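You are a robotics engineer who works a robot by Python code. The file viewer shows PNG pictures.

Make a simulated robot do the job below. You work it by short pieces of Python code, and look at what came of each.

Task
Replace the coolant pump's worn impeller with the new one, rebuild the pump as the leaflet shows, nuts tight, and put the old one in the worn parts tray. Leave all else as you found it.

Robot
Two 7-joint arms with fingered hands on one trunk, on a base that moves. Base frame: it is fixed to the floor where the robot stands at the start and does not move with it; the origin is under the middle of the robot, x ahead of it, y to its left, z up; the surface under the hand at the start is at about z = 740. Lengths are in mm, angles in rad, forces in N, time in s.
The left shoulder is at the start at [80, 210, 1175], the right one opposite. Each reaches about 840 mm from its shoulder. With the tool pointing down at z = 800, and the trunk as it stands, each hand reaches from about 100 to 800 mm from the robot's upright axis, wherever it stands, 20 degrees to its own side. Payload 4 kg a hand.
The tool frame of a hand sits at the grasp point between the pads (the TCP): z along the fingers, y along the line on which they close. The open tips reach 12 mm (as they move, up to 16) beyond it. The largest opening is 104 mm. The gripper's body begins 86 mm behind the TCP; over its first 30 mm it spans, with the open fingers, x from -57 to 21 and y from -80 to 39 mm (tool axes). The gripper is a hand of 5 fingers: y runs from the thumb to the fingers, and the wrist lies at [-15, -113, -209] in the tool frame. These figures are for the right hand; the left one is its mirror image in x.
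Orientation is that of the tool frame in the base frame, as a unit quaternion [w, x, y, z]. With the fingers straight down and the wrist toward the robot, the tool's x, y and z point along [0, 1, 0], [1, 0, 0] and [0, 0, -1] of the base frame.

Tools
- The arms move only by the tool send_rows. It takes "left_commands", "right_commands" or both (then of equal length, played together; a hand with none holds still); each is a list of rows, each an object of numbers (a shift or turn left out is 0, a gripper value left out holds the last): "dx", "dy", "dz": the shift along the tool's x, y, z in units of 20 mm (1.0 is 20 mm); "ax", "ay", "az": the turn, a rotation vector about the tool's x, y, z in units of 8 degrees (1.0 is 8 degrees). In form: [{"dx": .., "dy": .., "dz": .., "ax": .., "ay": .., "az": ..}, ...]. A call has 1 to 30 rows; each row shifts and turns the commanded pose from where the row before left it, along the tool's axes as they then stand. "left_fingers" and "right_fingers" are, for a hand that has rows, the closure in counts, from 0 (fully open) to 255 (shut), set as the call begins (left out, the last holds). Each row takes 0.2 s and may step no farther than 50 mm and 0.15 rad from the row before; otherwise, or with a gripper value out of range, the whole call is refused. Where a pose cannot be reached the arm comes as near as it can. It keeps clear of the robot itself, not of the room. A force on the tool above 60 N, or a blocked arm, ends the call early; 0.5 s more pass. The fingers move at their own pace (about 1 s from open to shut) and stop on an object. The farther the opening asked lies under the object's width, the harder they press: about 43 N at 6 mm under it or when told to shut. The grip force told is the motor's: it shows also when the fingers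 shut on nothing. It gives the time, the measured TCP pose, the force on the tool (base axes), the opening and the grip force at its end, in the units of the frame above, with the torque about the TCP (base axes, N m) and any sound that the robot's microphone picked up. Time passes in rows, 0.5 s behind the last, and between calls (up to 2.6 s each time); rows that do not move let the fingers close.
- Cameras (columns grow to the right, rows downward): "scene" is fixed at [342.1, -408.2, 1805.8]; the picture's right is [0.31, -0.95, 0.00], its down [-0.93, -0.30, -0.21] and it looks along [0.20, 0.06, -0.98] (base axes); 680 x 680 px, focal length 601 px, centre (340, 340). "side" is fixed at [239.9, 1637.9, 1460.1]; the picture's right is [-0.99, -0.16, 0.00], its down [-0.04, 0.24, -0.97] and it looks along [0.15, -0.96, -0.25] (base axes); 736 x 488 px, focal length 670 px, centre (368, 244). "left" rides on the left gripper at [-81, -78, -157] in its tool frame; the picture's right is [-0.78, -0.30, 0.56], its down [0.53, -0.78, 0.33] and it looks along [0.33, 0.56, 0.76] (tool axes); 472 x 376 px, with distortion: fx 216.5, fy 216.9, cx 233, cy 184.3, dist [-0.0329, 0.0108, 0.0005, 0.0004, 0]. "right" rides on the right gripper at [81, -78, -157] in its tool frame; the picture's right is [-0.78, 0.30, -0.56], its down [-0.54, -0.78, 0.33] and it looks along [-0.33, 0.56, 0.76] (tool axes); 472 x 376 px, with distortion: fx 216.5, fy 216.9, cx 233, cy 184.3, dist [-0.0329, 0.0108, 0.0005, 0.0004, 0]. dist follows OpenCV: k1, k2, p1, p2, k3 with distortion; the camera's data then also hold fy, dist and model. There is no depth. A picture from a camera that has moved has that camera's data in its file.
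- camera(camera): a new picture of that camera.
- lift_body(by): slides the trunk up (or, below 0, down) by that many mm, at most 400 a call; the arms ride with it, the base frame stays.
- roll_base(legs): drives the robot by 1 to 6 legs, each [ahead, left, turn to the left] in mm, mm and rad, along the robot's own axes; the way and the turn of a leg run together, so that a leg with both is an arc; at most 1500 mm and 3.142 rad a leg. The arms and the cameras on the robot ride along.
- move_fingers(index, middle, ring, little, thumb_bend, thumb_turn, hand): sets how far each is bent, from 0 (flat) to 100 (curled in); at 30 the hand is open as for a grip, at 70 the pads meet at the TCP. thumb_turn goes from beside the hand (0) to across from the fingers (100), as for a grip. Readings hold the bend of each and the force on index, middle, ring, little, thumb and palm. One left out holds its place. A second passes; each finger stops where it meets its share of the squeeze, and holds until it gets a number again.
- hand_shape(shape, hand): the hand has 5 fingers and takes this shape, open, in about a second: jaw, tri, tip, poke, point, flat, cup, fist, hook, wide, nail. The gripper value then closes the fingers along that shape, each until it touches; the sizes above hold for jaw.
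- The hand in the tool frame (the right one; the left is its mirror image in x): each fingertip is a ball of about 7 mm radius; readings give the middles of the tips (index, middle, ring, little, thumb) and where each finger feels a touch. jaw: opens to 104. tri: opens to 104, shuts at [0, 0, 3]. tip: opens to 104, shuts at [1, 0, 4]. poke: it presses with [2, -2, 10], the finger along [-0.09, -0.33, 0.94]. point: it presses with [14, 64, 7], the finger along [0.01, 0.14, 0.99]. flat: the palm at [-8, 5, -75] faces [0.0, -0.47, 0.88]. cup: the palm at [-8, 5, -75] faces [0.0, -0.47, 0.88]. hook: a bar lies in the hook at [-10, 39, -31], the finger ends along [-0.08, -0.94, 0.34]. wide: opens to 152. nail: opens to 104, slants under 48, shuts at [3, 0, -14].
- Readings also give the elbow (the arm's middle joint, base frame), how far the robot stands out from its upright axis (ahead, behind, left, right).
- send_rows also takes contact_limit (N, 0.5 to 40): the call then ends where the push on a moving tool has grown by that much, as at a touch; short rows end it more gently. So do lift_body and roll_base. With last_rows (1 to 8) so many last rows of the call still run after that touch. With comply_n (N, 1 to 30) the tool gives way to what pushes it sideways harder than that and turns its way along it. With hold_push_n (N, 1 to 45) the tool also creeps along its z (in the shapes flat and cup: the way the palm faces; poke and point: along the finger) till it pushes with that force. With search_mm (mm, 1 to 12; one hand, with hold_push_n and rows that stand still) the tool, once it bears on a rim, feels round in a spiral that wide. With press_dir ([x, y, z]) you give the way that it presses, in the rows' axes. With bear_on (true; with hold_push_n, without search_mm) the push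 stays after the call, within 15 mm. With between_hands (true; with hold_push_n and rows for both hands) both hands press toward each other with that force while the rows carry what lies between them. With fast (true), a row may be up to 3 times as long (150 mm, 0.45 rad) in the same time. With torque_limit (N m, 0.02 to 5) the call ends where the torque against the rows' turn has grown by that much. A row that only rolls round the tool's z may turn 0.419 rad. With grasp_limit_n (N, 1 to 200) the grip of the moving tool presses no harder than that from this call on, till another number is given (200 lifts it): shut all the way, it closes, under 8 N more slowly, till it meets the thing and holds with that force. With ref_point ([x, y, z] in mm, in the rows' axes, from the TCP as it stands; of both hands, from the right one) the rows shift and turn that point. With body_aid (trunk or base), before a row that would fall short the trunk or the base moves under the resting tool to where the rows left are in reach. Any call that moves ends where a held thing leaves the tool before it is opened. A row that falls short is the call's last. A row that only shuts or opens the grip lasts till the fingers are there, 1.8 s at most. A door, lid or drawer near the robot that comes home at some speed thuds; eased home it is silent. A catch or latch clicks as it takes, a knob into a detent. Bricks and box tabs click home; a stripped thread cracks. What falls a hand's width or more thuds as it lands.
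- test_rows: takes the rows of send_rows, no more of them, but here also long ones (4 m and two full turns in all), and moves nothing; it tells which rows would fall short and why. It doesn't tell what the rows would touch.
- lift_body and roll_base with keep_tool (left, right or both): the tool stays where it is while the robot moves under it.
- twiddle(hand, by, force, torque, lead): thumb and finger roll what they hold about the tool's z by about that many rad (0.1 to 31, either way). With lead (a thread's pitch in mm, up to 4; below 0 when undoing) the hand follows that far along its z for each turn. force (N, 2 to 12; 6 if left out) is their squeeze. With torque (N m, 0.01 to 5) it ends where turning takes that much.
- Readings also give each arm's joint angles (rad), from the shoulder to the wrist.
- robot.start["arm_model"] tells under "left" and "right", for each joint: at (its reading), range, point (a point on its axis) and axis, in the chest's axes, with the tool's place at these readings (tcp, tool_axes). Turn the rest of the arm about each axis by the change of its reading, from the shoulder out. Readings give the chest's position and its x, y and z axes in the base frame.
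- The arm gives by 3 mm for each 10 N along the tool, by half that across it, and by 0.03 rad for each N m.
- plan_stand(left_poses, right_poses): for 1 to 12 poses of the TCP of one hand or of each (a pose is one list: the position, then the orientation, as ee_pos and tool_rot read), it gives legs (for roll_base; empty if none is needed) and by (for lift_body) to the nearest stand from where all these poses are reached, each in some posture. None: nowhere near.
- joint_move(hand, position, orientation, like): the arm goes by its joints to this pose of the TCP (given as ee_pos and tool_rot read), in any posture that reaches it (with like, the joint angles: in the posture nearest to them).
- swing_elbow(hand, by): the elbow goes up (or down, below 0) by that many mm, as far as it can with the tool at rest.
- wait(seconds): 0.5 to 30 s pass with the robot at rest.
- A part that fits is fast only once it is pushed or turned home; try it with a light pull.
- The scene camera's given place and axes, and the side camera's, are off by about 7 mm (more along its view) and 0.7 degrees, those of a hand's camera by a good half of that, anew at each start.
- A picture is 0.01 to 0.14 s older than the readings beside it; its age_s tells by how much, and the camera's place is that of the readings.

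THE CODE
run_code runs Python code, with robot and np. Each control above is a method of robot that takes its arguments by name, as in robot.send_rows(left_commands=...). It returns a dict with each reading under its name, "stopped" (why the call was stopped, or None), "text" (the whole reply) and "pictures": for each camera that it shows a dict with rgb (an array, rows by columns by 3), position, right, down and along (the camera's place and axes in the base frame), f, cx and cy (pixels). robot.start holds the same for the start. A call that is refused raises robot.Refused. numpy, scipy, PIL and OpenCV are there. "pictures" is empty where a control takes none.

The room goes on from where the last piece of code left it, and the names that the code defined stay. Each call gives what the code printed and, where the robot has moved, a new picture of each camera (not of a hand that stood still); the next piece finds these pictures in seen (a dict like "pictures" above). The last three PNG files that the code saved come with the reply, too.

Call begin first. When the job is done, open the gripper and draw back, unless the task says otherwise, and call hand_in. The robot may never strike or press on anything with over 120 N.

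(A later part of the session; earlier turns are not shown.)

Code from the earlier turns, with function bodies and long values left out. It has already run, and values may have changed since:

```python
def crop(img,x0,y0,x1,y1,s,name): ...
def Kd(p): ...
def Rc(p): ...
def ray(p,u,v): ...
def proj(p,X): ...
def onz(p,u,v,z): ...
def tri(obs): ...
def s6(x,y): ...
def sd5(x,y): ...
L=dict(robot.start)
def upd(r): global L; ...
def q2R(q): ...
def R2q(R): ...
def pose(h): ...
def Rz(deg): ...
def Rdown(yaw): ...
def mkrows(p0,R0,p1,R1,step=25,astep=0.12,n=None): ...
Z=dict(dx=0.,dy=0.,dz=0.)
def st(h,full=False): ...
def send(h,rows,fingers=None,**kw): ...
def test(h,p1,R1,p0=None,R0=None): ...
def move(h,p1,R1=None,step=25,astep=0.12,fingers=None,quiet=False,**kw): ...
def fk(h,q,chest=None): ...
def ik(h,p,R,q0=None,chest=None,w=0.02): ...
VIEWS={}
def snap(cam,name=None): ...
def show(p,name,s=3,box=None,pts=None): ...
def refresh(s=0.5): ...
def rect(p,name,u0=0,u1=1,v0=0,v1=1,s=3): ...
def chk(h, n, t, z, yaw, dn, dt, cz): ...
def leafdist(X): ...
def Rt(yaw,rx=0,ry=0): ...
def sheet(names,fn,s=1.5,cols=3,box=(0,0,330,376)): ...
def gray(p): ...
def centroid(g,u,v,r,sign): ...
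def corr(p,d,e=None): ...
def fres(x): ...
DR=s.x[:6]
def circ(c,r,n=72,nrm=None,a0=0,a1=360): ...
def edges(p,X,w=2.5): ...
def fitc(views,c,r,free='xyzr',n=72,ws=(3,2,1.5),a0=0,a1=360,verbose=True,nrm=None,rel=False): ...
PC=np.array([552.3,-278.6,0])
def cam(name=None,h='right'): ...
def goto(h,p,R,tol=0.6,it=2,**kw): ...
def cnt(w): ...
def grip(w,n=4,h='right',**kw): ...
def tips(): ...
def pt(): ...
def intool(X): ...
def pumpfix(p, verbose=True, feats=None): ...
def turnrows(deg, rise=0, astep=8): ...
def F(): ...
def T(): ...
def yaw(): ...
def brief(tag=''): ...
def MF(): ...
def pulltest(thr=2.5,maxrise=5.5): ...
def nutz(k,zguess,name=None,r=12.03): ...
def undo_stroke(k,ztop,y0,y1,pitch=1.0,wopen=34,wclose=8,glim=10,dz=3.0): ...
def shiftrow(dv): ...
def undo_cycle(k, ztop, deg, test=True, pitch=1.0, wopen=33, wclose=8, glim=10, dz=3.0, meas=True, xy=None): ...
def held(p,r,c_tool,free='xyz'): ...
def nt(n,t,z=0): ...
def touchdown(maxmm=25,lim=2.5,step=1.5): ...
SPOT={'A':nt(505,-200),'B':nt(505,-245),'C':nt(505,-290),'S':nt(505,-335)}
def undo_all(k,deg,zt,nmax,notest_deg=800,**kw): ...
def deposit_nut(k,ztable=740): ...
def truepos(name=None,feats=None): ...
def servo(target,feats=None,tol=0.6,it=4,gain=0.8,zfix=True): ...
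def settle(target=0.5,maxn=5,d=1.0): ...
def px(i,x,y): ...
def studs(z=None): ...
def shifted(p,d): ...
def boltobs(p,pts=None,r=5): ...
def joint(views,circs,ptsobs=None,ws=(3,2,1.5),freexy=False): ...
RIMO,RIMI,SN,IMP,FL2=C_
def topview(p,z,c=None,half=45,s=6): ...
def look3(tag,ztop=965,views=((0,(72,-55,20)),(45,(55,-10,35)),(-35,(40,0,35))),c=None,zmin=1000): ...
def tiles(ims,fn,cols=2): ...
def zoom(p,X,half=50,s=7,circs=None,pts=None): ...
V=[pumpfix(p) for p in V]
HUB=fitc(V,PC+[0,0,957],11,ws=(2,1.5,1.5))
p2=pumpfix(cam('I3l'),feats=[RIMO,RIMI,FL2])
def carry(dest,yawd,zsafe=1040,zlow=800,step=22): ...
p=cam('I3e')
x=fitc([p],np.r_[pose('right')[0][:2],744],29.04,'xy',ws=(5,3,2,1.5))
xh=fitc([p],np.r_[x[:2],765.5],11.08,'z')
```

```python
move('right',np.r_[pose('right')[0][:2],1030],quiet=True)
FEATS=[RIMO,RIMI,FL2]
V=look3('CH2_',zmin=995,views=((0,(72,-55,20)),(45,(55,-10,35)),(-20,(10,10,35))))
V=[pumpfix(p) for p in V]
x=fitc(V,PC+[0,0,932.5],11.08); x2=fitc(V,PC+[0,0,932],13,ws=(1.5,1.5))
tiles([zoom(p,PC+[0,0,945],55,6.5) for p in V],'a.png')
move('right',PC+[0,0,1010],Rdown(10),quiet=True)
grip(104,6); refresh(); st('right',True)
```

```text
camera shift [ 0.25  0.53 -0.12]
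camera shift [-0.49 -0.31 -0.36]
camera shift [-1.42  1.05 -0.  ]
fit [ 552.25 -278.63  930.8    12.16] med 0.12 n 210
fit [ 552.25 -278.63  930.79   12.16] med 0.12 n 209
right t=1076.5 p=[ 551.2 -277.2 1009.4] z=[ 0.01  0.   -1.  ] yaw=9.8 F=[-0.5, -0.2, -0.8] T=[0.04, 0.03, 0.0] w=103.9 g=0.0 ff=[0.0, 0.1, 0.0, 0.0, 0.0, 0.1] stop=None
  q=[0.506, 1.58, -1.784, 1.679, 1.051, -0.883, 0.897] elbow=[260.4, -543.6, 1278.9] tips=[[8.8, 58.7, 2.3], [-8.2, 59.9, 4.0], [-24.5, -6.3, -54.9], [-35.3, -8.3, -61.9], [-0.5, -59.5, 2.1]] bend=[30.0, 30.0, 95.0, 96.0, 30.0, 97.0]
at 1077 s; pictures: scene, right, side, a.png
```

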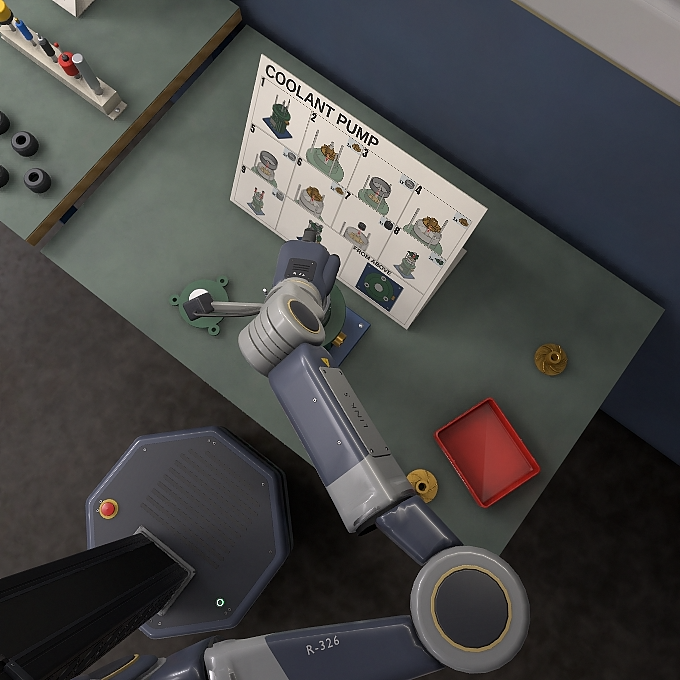

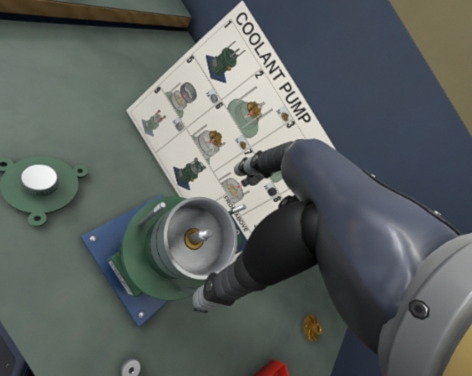

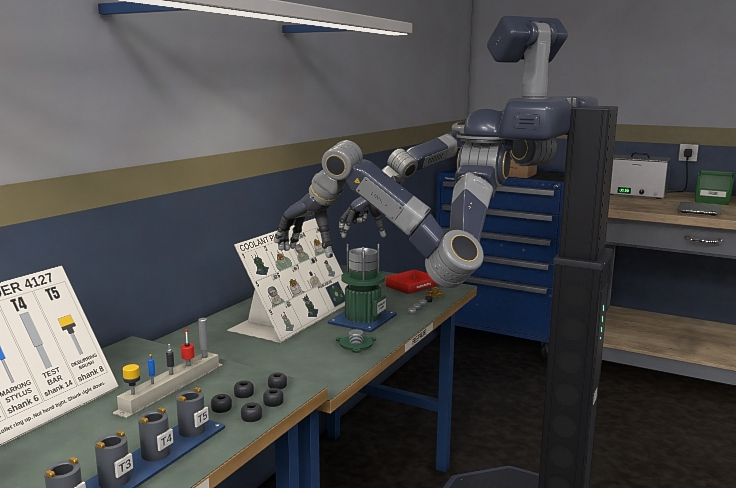

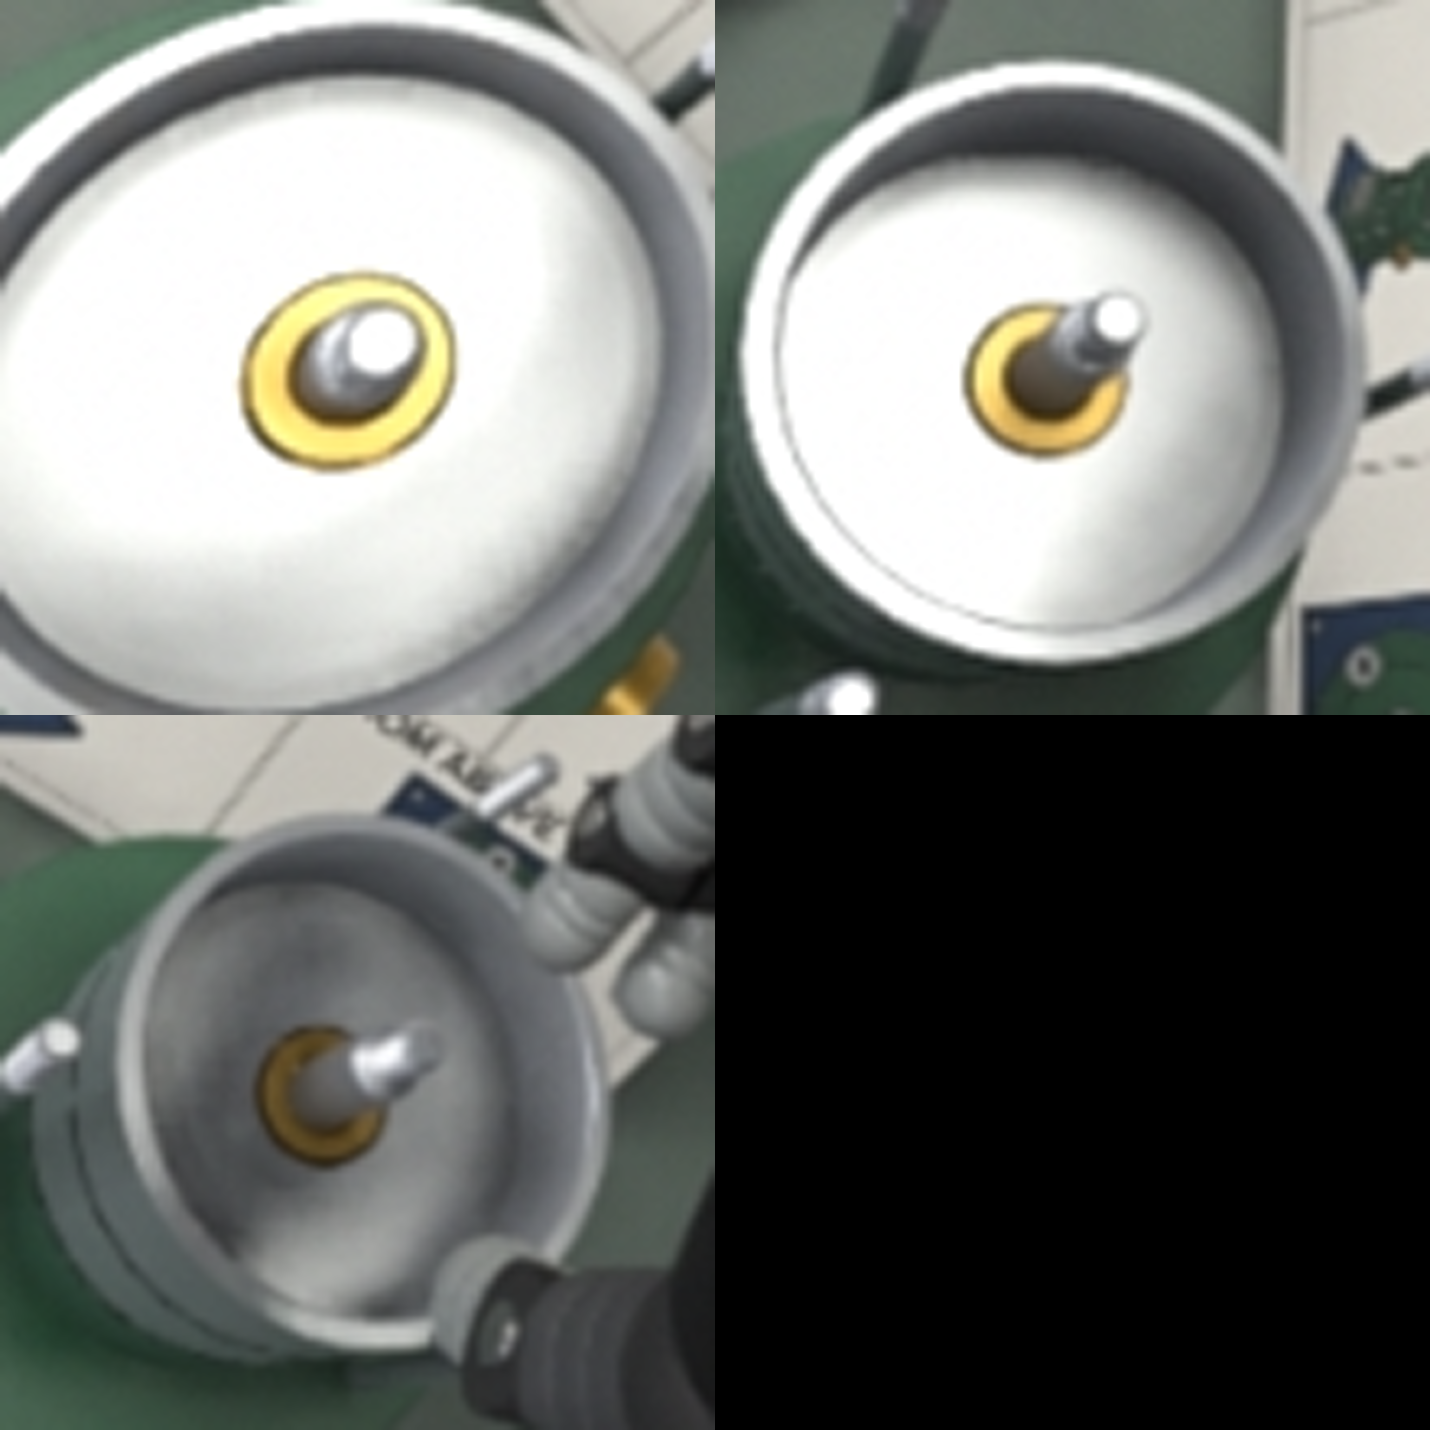

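```python
def servo(target,feats=None,tol=0.9,it=4,gain=0.55,zfix=True,ztol=1.3):
    for i in range(it):
        tp,p=truepos('last',feats); e=np.array(target)-tp
        if not zfix: e[2]=0
        print('  servo err',e,'shift',p['d'])
        if np.linalg.norm(e[:2])<tol and abs(e[2])<ztol: break
        if i==it-1: break
        send('right',[shiftrow(e*gain),Z,Z,Z])
    return p
def touch(): print([l for l in L['text'].split('\n') if 'right_touch' in l])
goto('right',PC+[0,0,985],Rdown(13),tol=1.2,it=1)
r=move('right',PC+[0,0,948.5],Rdown(13),step=4,contact_limit=3); refresh()
p=servo(PC+[0,0,948.5],tol=1.2)
if max(L['right_finger forces'])<1:
    send('right',[Z]*6,fingers=cnt(68),grasp_limit_n=12); st('right',True); touch()
p2=pumpfix(cam('CH2g'))
tiles([zoom(p,PC+[0,0,950],80,4.5),zoom(p2,PC+[0,0,950],80,4.5,circs=[RIMO])],'a.png',2)
```

```text
right t=1078.4 p=[ 553.6 -278.4  984.1] z=[-0.01  0.   -1.  ] yaw=13.4 F=[0.3, 0.1, 0.1] T=[0.03, 0.0, -0.02] w=103.9 g=0.1 ff=[0.0, 0.1, 0.0, 0.0, 0.0, 0.0] stop=None
right t=1080.5 p=[ 550.8 -278.3  949.3] z=[ 0.01 -0.01 -1.  ] yaw=12.8 F=[0.1, 0.2, 0.3] T=[-0.01, -0.01, 0.03] w=103.9 g=0.0 ff=[0.1, 0.0, 0.1, 0.0, 0.0, 0.1] stop=None
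  servo err [ 1.29 -0.04 -1.  ] shift [ 0.11 -0.46  0.  ]
  servo err [ 0.87 -0.22 -0.47] shift [ 0.13 -0.48  0.07]
right t=1084.5 p=[ 552.4 -278.9  949.1] z=[ 0.01 -0.01 -1.  ] yaw=12.8 F=[-1.6, -2.0, -0.5] T=[0.01, -0.03, 0.0] w=83.3 g=12.5 ff=[3.0, 6.0, 0.0, 0.1, 9.7, 0.0] stop=None
  q=[0.503, 1.466, -1.873, 1.628, 0.925, -0.784, 0.876] elbow=[258.6, -542.8, 1243.6] tips=[[8.1, 49.0, 5.4], [-9.0, 47.8, 3.8], [-24.5, -4.4, -66.1], [-37.7, -5.7, -69.9], [0.6, -44.8, 3.4]] bend=[37.0, 39.0, 100.0, 100.0, 40.0, 99.0]
['right_touch: [[8.9, 42.9, -1.8], [-6.6, 42.6, 3.2], -, -, [-0.1, -39.0, 3.5]]']
camera shift [ 0.54 -1.9  -3.14]
at 1085 s; pictures: scene, right, side, a.png
```

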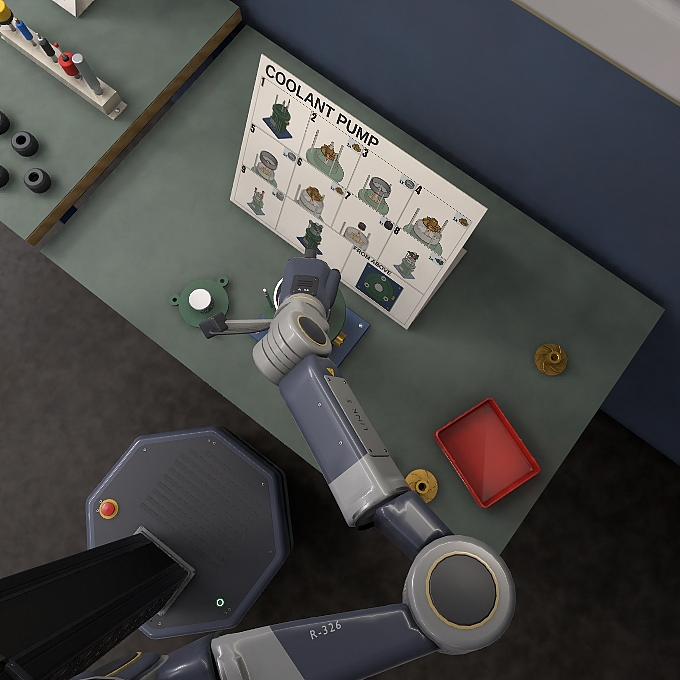

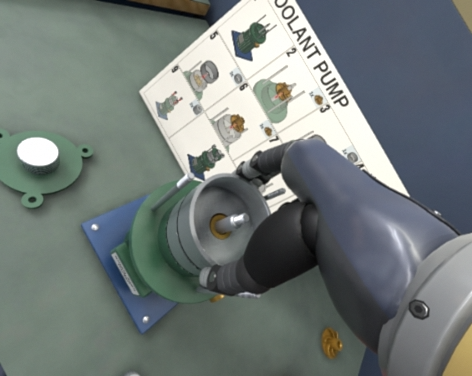

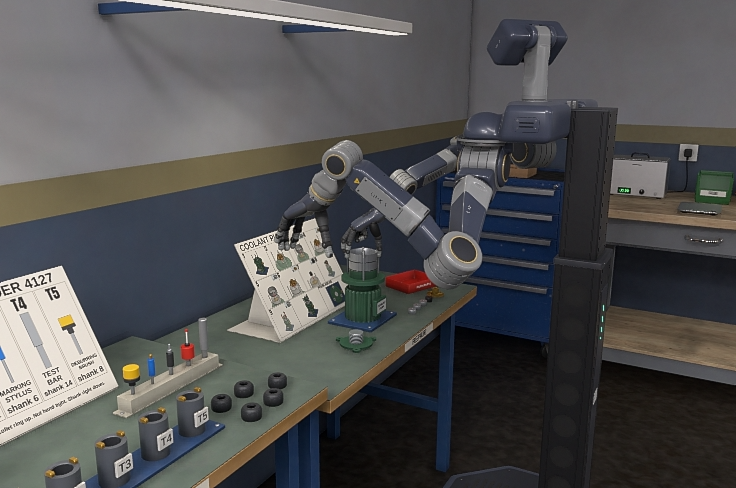

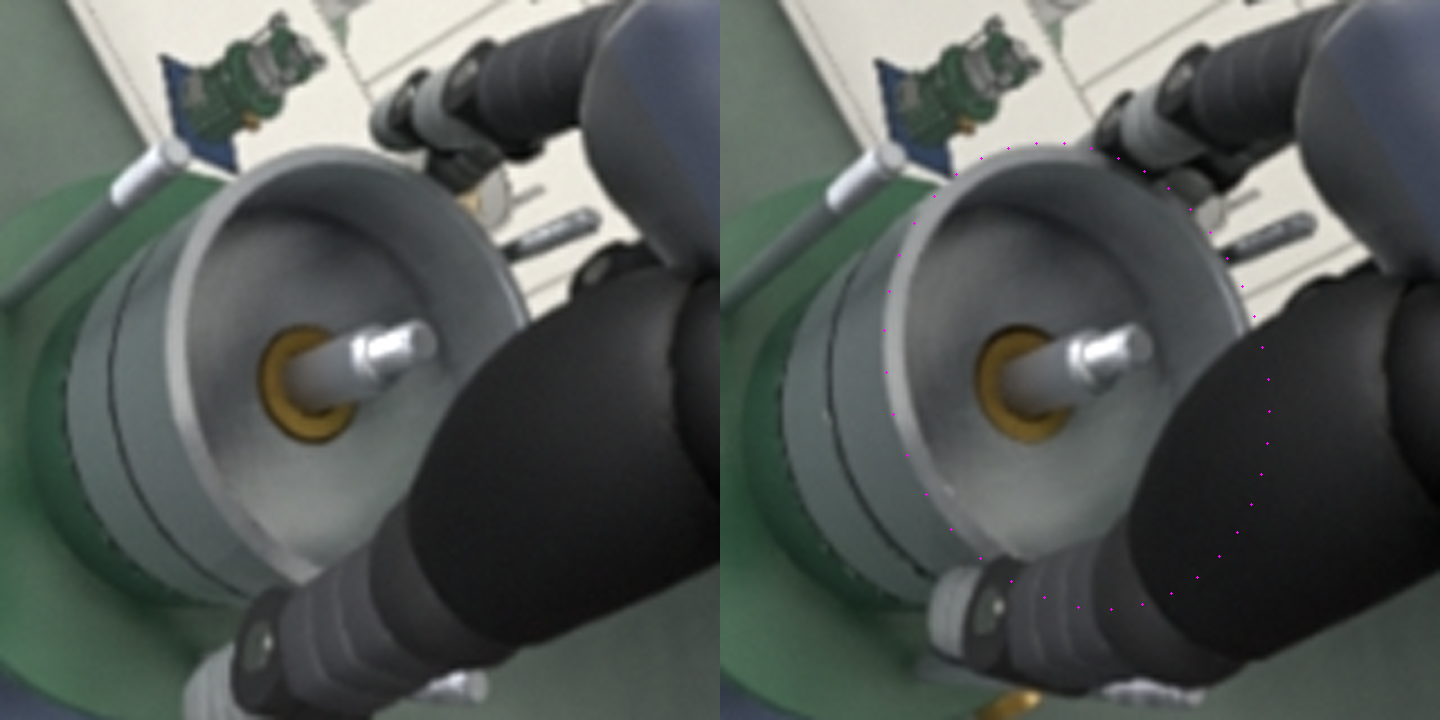

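```python
send('right',[Z]*3,fingers=cnt(68),grasp_limit_n=15)
for i in range(4):
    send('right',[dict(dz=-0.1)]*2+[Z]*2,contact_limit=7); brief('lift')
    if L['stopped']: break
p=cam('CH2l'); touch()
sd=snap('side')
tiles([zoom(p,PC+[0,0,960],80,4.5),zoom(sd,PC+[0,0,950],40,9)],'a.png',2)
```

```text
lift p=[ 553.3 -277.7  952.9] yaw=13 F=[ 0.8  0.3 -3.8] T=[-0.02 -0.01  0.05] w=81.9 mid=[4.2 2.9 4.4] ff=(4.2, 12.6)  
lift p=[ 552.4 -278.   955.4] yaw=13 F=[ 0.9 -0.1 -2.8] T=[-0.01  0.01 -0.03] w=81.7 mid=[4.2 2.9 4.4] ff=(4.2, 12.5)  
lift p=[ 552.2 -277.5  961.2] yaw=13 F=[-0.4  0.5 -3.1] T=[ 0.05 -0.03  0.  ] w=82.5 mid=[4.2 3.  4.5] ff=(4.2, 12.8)  
lift p=[ 551.7 -278.5  965.5] yaw=13 F=[-0.2 -0.5 -3. ] T=[-0.01  0.    0.04] w=82.2 mid=[4.2 3.  4.5] ff=(4.3, 12.8)  
['right_touch: [[9.4, 43.5, 1.5], [-6.6, 43.5, 4.4], -, -, [0.0, -37.9, 4.2]]']
at 1089 s; pictures: scene, right, side, a.png
```

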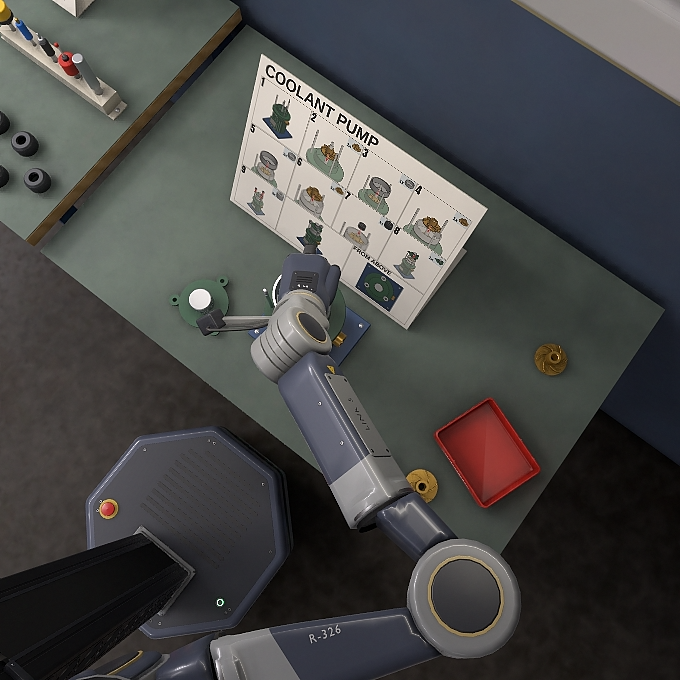

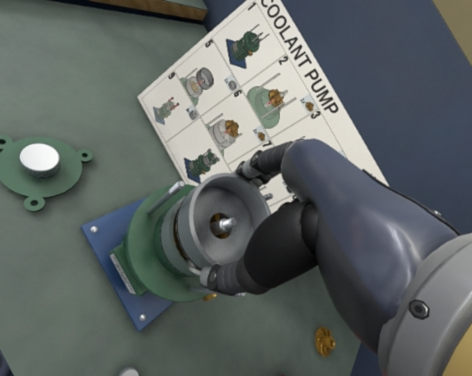

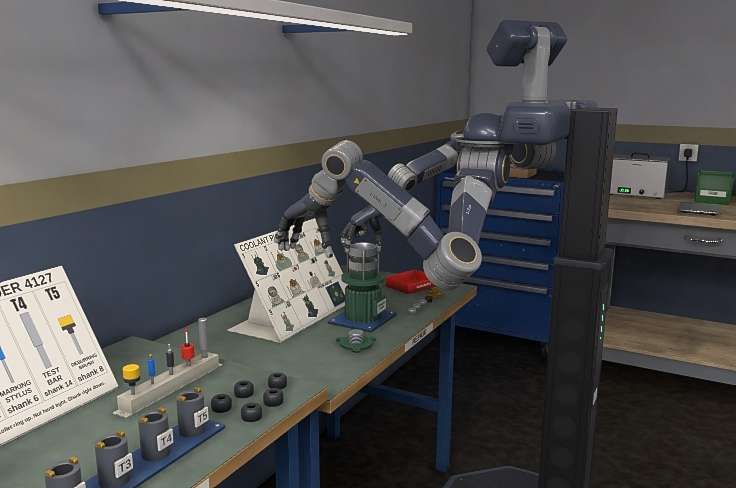

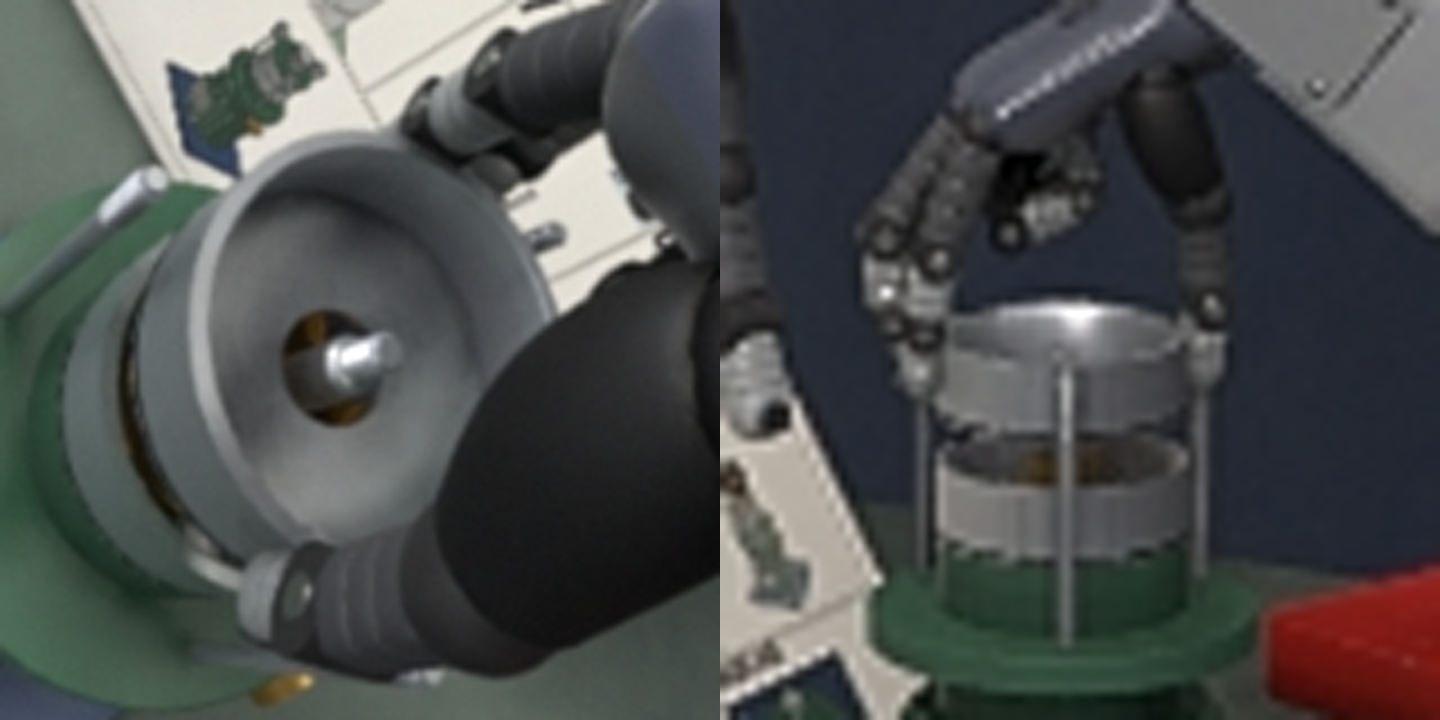

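```python
send('right',[dict(dz=-0.15)]*14+[dict(dz=-0.4)]*4,contact_limit=4); brief('lift')
SPOT['CH2']=nt(672,-305)
if not L['stopped']:
    carry(SPOT['CH2'],0,zlow=780)
    cam('CH2c')
    touchdown(28,lim=2.5); send('right',[Z]*3); settle(0.0)
    cam('CH2d'); CH2PICK=pose('right')
    grip(104,5); send('right',[dict(dz=-0.4)]*6); refresh()
    p=cam('CH2e'); x=fitc([p],np.r_[CH2PICK[0][:2]+[2.5,0],768],42.17,'xyz',ws=(5,3,2,1.5)); SPOT['CH2']=x[:3].copy()
    move('right',np.r_[pose('right')[0][:2],1030],quiet=True)
    sc=snap('scene')
    tiles([zoom(corr(VIEWS['CH2d'],DR),x[:3],70,5),zoom(p,x[:3],70,5,circs=[x]),zoom(sc,PC+[0,0,930],40,8.75)],'a.png',2)
```

```text
lift p=[ 550.7 -276.6 1039.1] yaw=13 F=[ 0.1  0.2 -3.6] T=[ 0.01 -0.01  0.02] w=82.3 mid=[4.1 2.9 4.4] ff=(3.7, 12.5)  
right t=1101.6 p=[ 532.9 -511.3  781.4] z=[-0. -0. -1.] yaw=0.1 F=[-0.7, 0.8, -3.4] T=[0.01, 0.01, -0.01] w=82.3 g=14.4 ff=[3.5, 8.9, 0.0, 0.1, 12.4, 0.2] stop=None
down touch p=[ 531.4 -511.4  762.4] yaw=0 F=[-0.8  0.7 -2.1] T=[ 0.03 -0.02 -0.01] w=80.8 mid=[4.1 3.1 3.8] ff=(3.4, 12.4)  
settled p=[ 532.4 -511.4  762.1] yaw=0 F=[-0.7  0.4  1.1] T=[-0.01 -0.15  0.04] w=80.4 mid=[4.2 2.3 3.6] ff=(2.9, 12.5)  
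fit [ 534.54 -512.19  768.34   42.17] med 0.07 n 61
at 1121 s; pictures: scene, right, side, a.png
```

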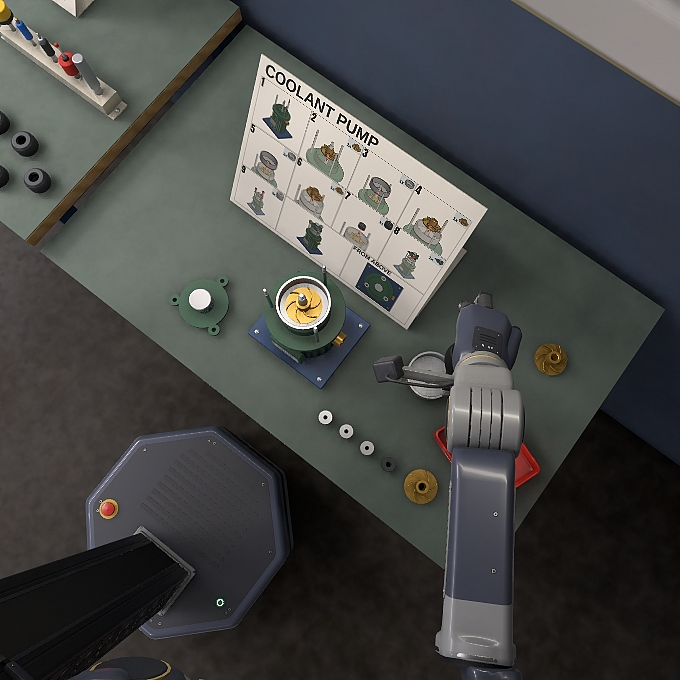

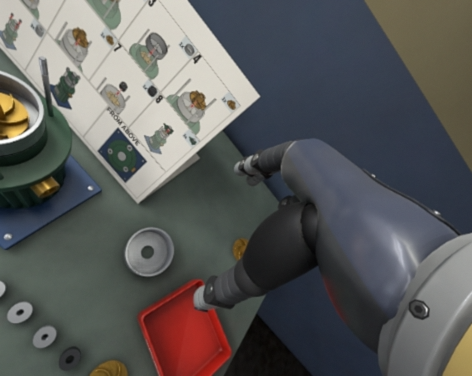

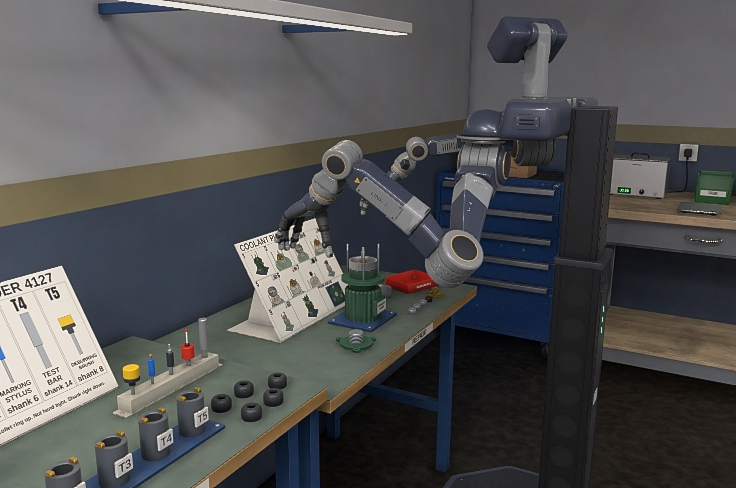

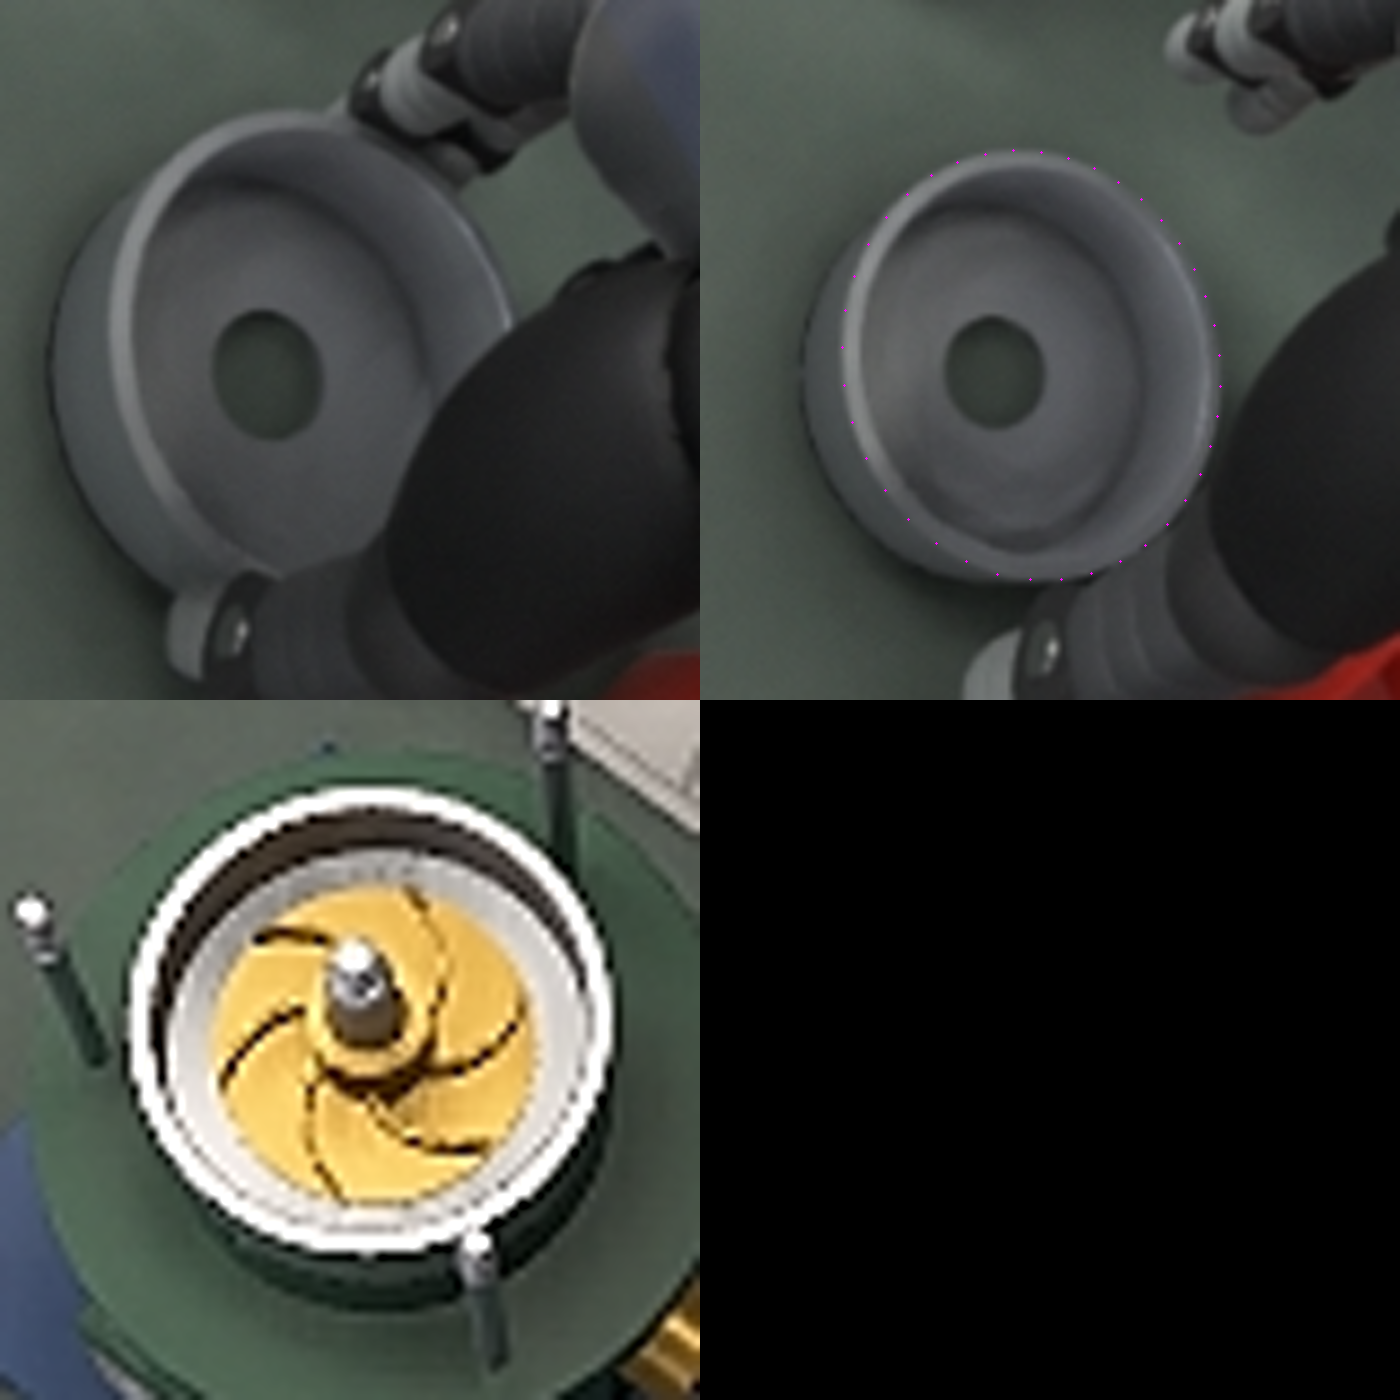

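```python
grip(30,6,grasp_limit_n=10)
def dz_(f,d): return np.array(f)+[0,0,d,0]
V=look3('I2_',zmin=995,views=((0,(72,-55,20)),(45,(55,-10,35)),(-20,(15,15,35))))
C_,V=joint(V,[dz_(RIMO,-25),dz_(RIMI,-25),dz_(HUB,-25),dz_(IMP,-25),FL2])
RIMO1,RIMI1,HUB2,IMP2,_=C_
tiles([zoom(p,PC+[0,0,920],48,7.4) for p in V],'a.png')
```

```text
shifts [[-0.54 -0.69 -0.55]
 [ 1.94  0.59  0.5 ]
 [-0.76  0.3  -0.06]] bolts [0, 1, 3] studz 972.0
[[ 552.3  -278.82  931.35   41.89]
 [ 552.26 -278.81  930.78   38.34]
 [ 552.4  -278.52  932.93   10.97]
 [ 552.28 -278.56  913.05   28.68]
 [ 552.32 -278.57  881.31   65.29]]
at 1135 s; pictures: scene, right, side, a.png
```

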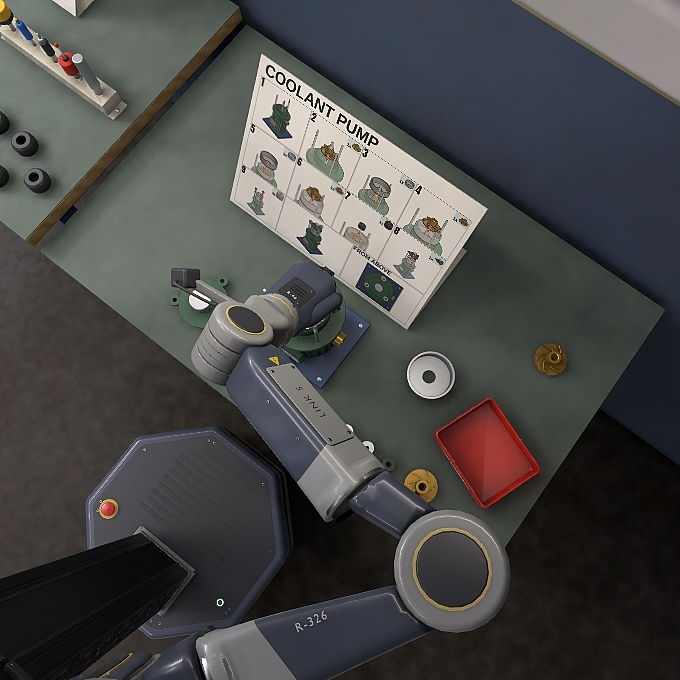

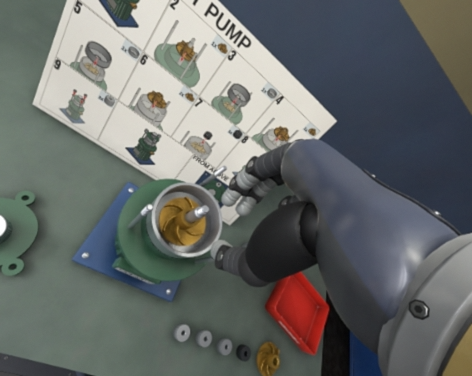

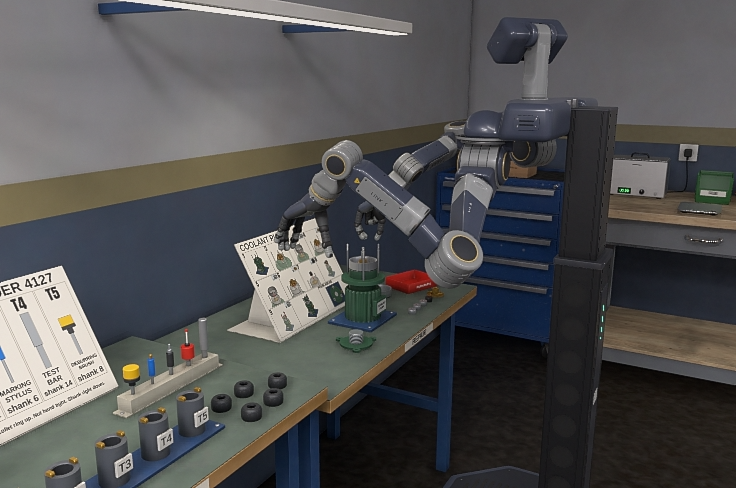

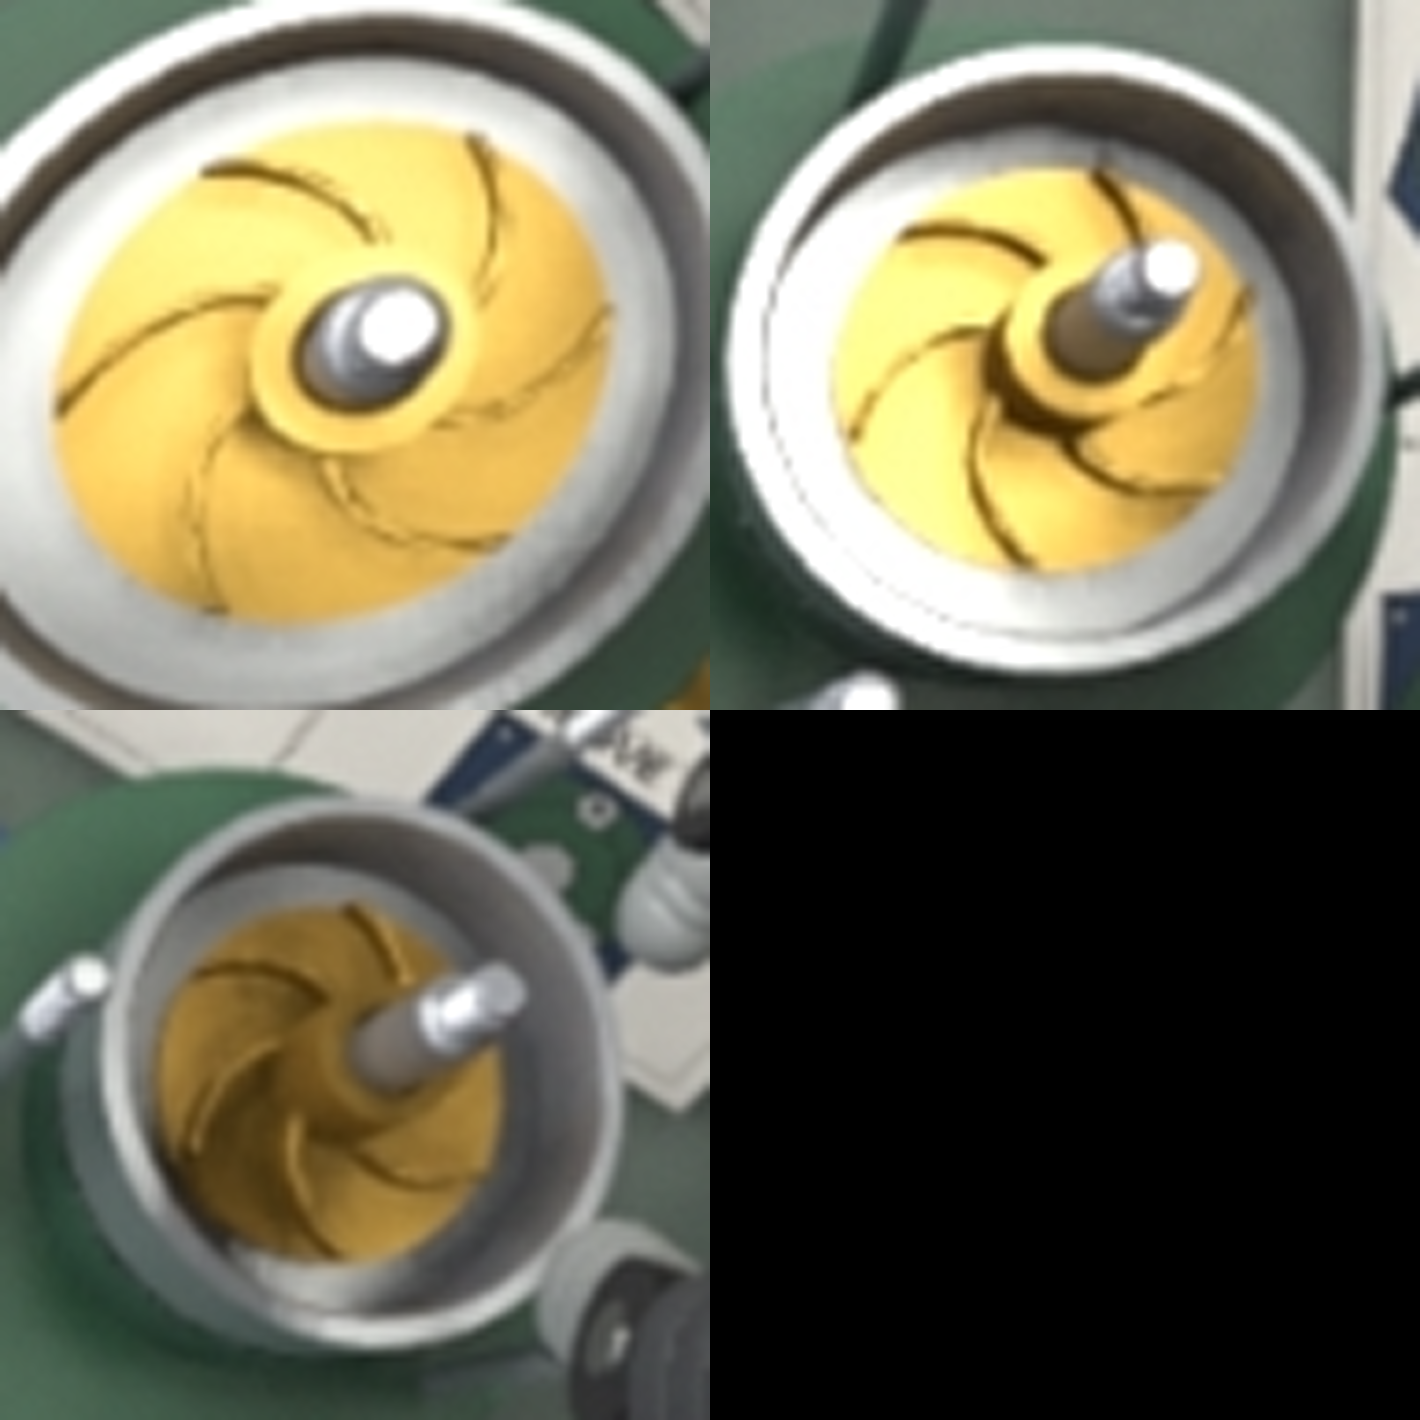

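```python
RIMO1=dz_(RIMO,-25); RIMI1=dz_(RIMI,-25); RIMO1[:2]=RIMI1[:2]=[552.3,-278.8]; HUB2=dz_(HUB,-25); IMP2=dz_(IMP,-25)
FEATS=[RIMO1,RIMI1,FL2,IMP2]
move('right',PC+[0,0,1000],Rdown(13),quiet=True)
goto('right',PC+[0,0,988],Rdown(13),tol=1.2,it=1)
r=move('right',PC+[0,0,950],Rdown(13),step=4,contact_limit=3); refresh()
if not r['stopped']:
    p=servo(PC+[0,0,950],tol=1.0,zfix=False)
    tp=truepos()[0]
    r=send('right',[dict(dz=(tp[2]-932.5)/20/8)]*8,contact_limit=2.5); print(r['stopped']); refresh()
    tp,p=truepos('I2p'); print(tp-PC); st('right',True)
sd=snap('side')
tiles([zoom(p,PC+[0,0,940],80,4.5),zoom(sd,PC+[0,0,960],40,9)],'a.png',2)
```

```text
right t=1137.8 p=[ 552.2 -279.4  989. ] z=[-0.  0. -1.] yaw=13.1 F=[-0.2, -0.2, -0.1] T=[0.0, 0.01, 0.0] w=31.7 g=0.1 ff=[0.0, 0.0, 0.1, 0.1, 0.0, 0.0] stop=None
right t=1140.2 p=[ 552.5 -277.4  947.4] z=[-0.   -0.01 -1.  ] yaw=13.1 F=[-0.4, 0.7, -0.2] T=[-0.02, 0.02, -0.02] w=31.7 g=0.1 ff=[0.0, 0.0, 0.0, 0.0, 0.1, 0.0] stop=None
  servo err [ 1.25 -1.94  0.  ] shift [-1.25  0.84 -0.69]
  servo err [-0.49 -0.29  0.  ] shift [0.49 0.69 0.74]
None
[ -2.83  -0.4  931.65]
right t=1144.0 p=[ 550.7 -279.3  931.8] z=[-0.   -0.01 -1.  ] yaw=13.1 F=[0.7, 0.5, 0.1] T=[0.0, -0.01, 0.0] w=31.7 g=0.1 ff=[0.0, 0.0, 0.0, 0.0, 0.1, 0.1] stop=None
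  q=[0.487, 1.426, -1.918, 1.585, 0.892, -0.744, 0.883] elbow=[261.4, -537.8, 1240.1] tips=[[9.1, 22.2, 4.5], [-9.1, 22.4, 3.7], [-25.2, -7.4, -56.1], [-36.0, -8.2, -61.9], [0.1, -22.7, 2.3]] bend=[58.0, 58.0, 95.0, 96.0, 57.0, 100.0]
at 1144 s; pictures: scene, right, side, a.png
```

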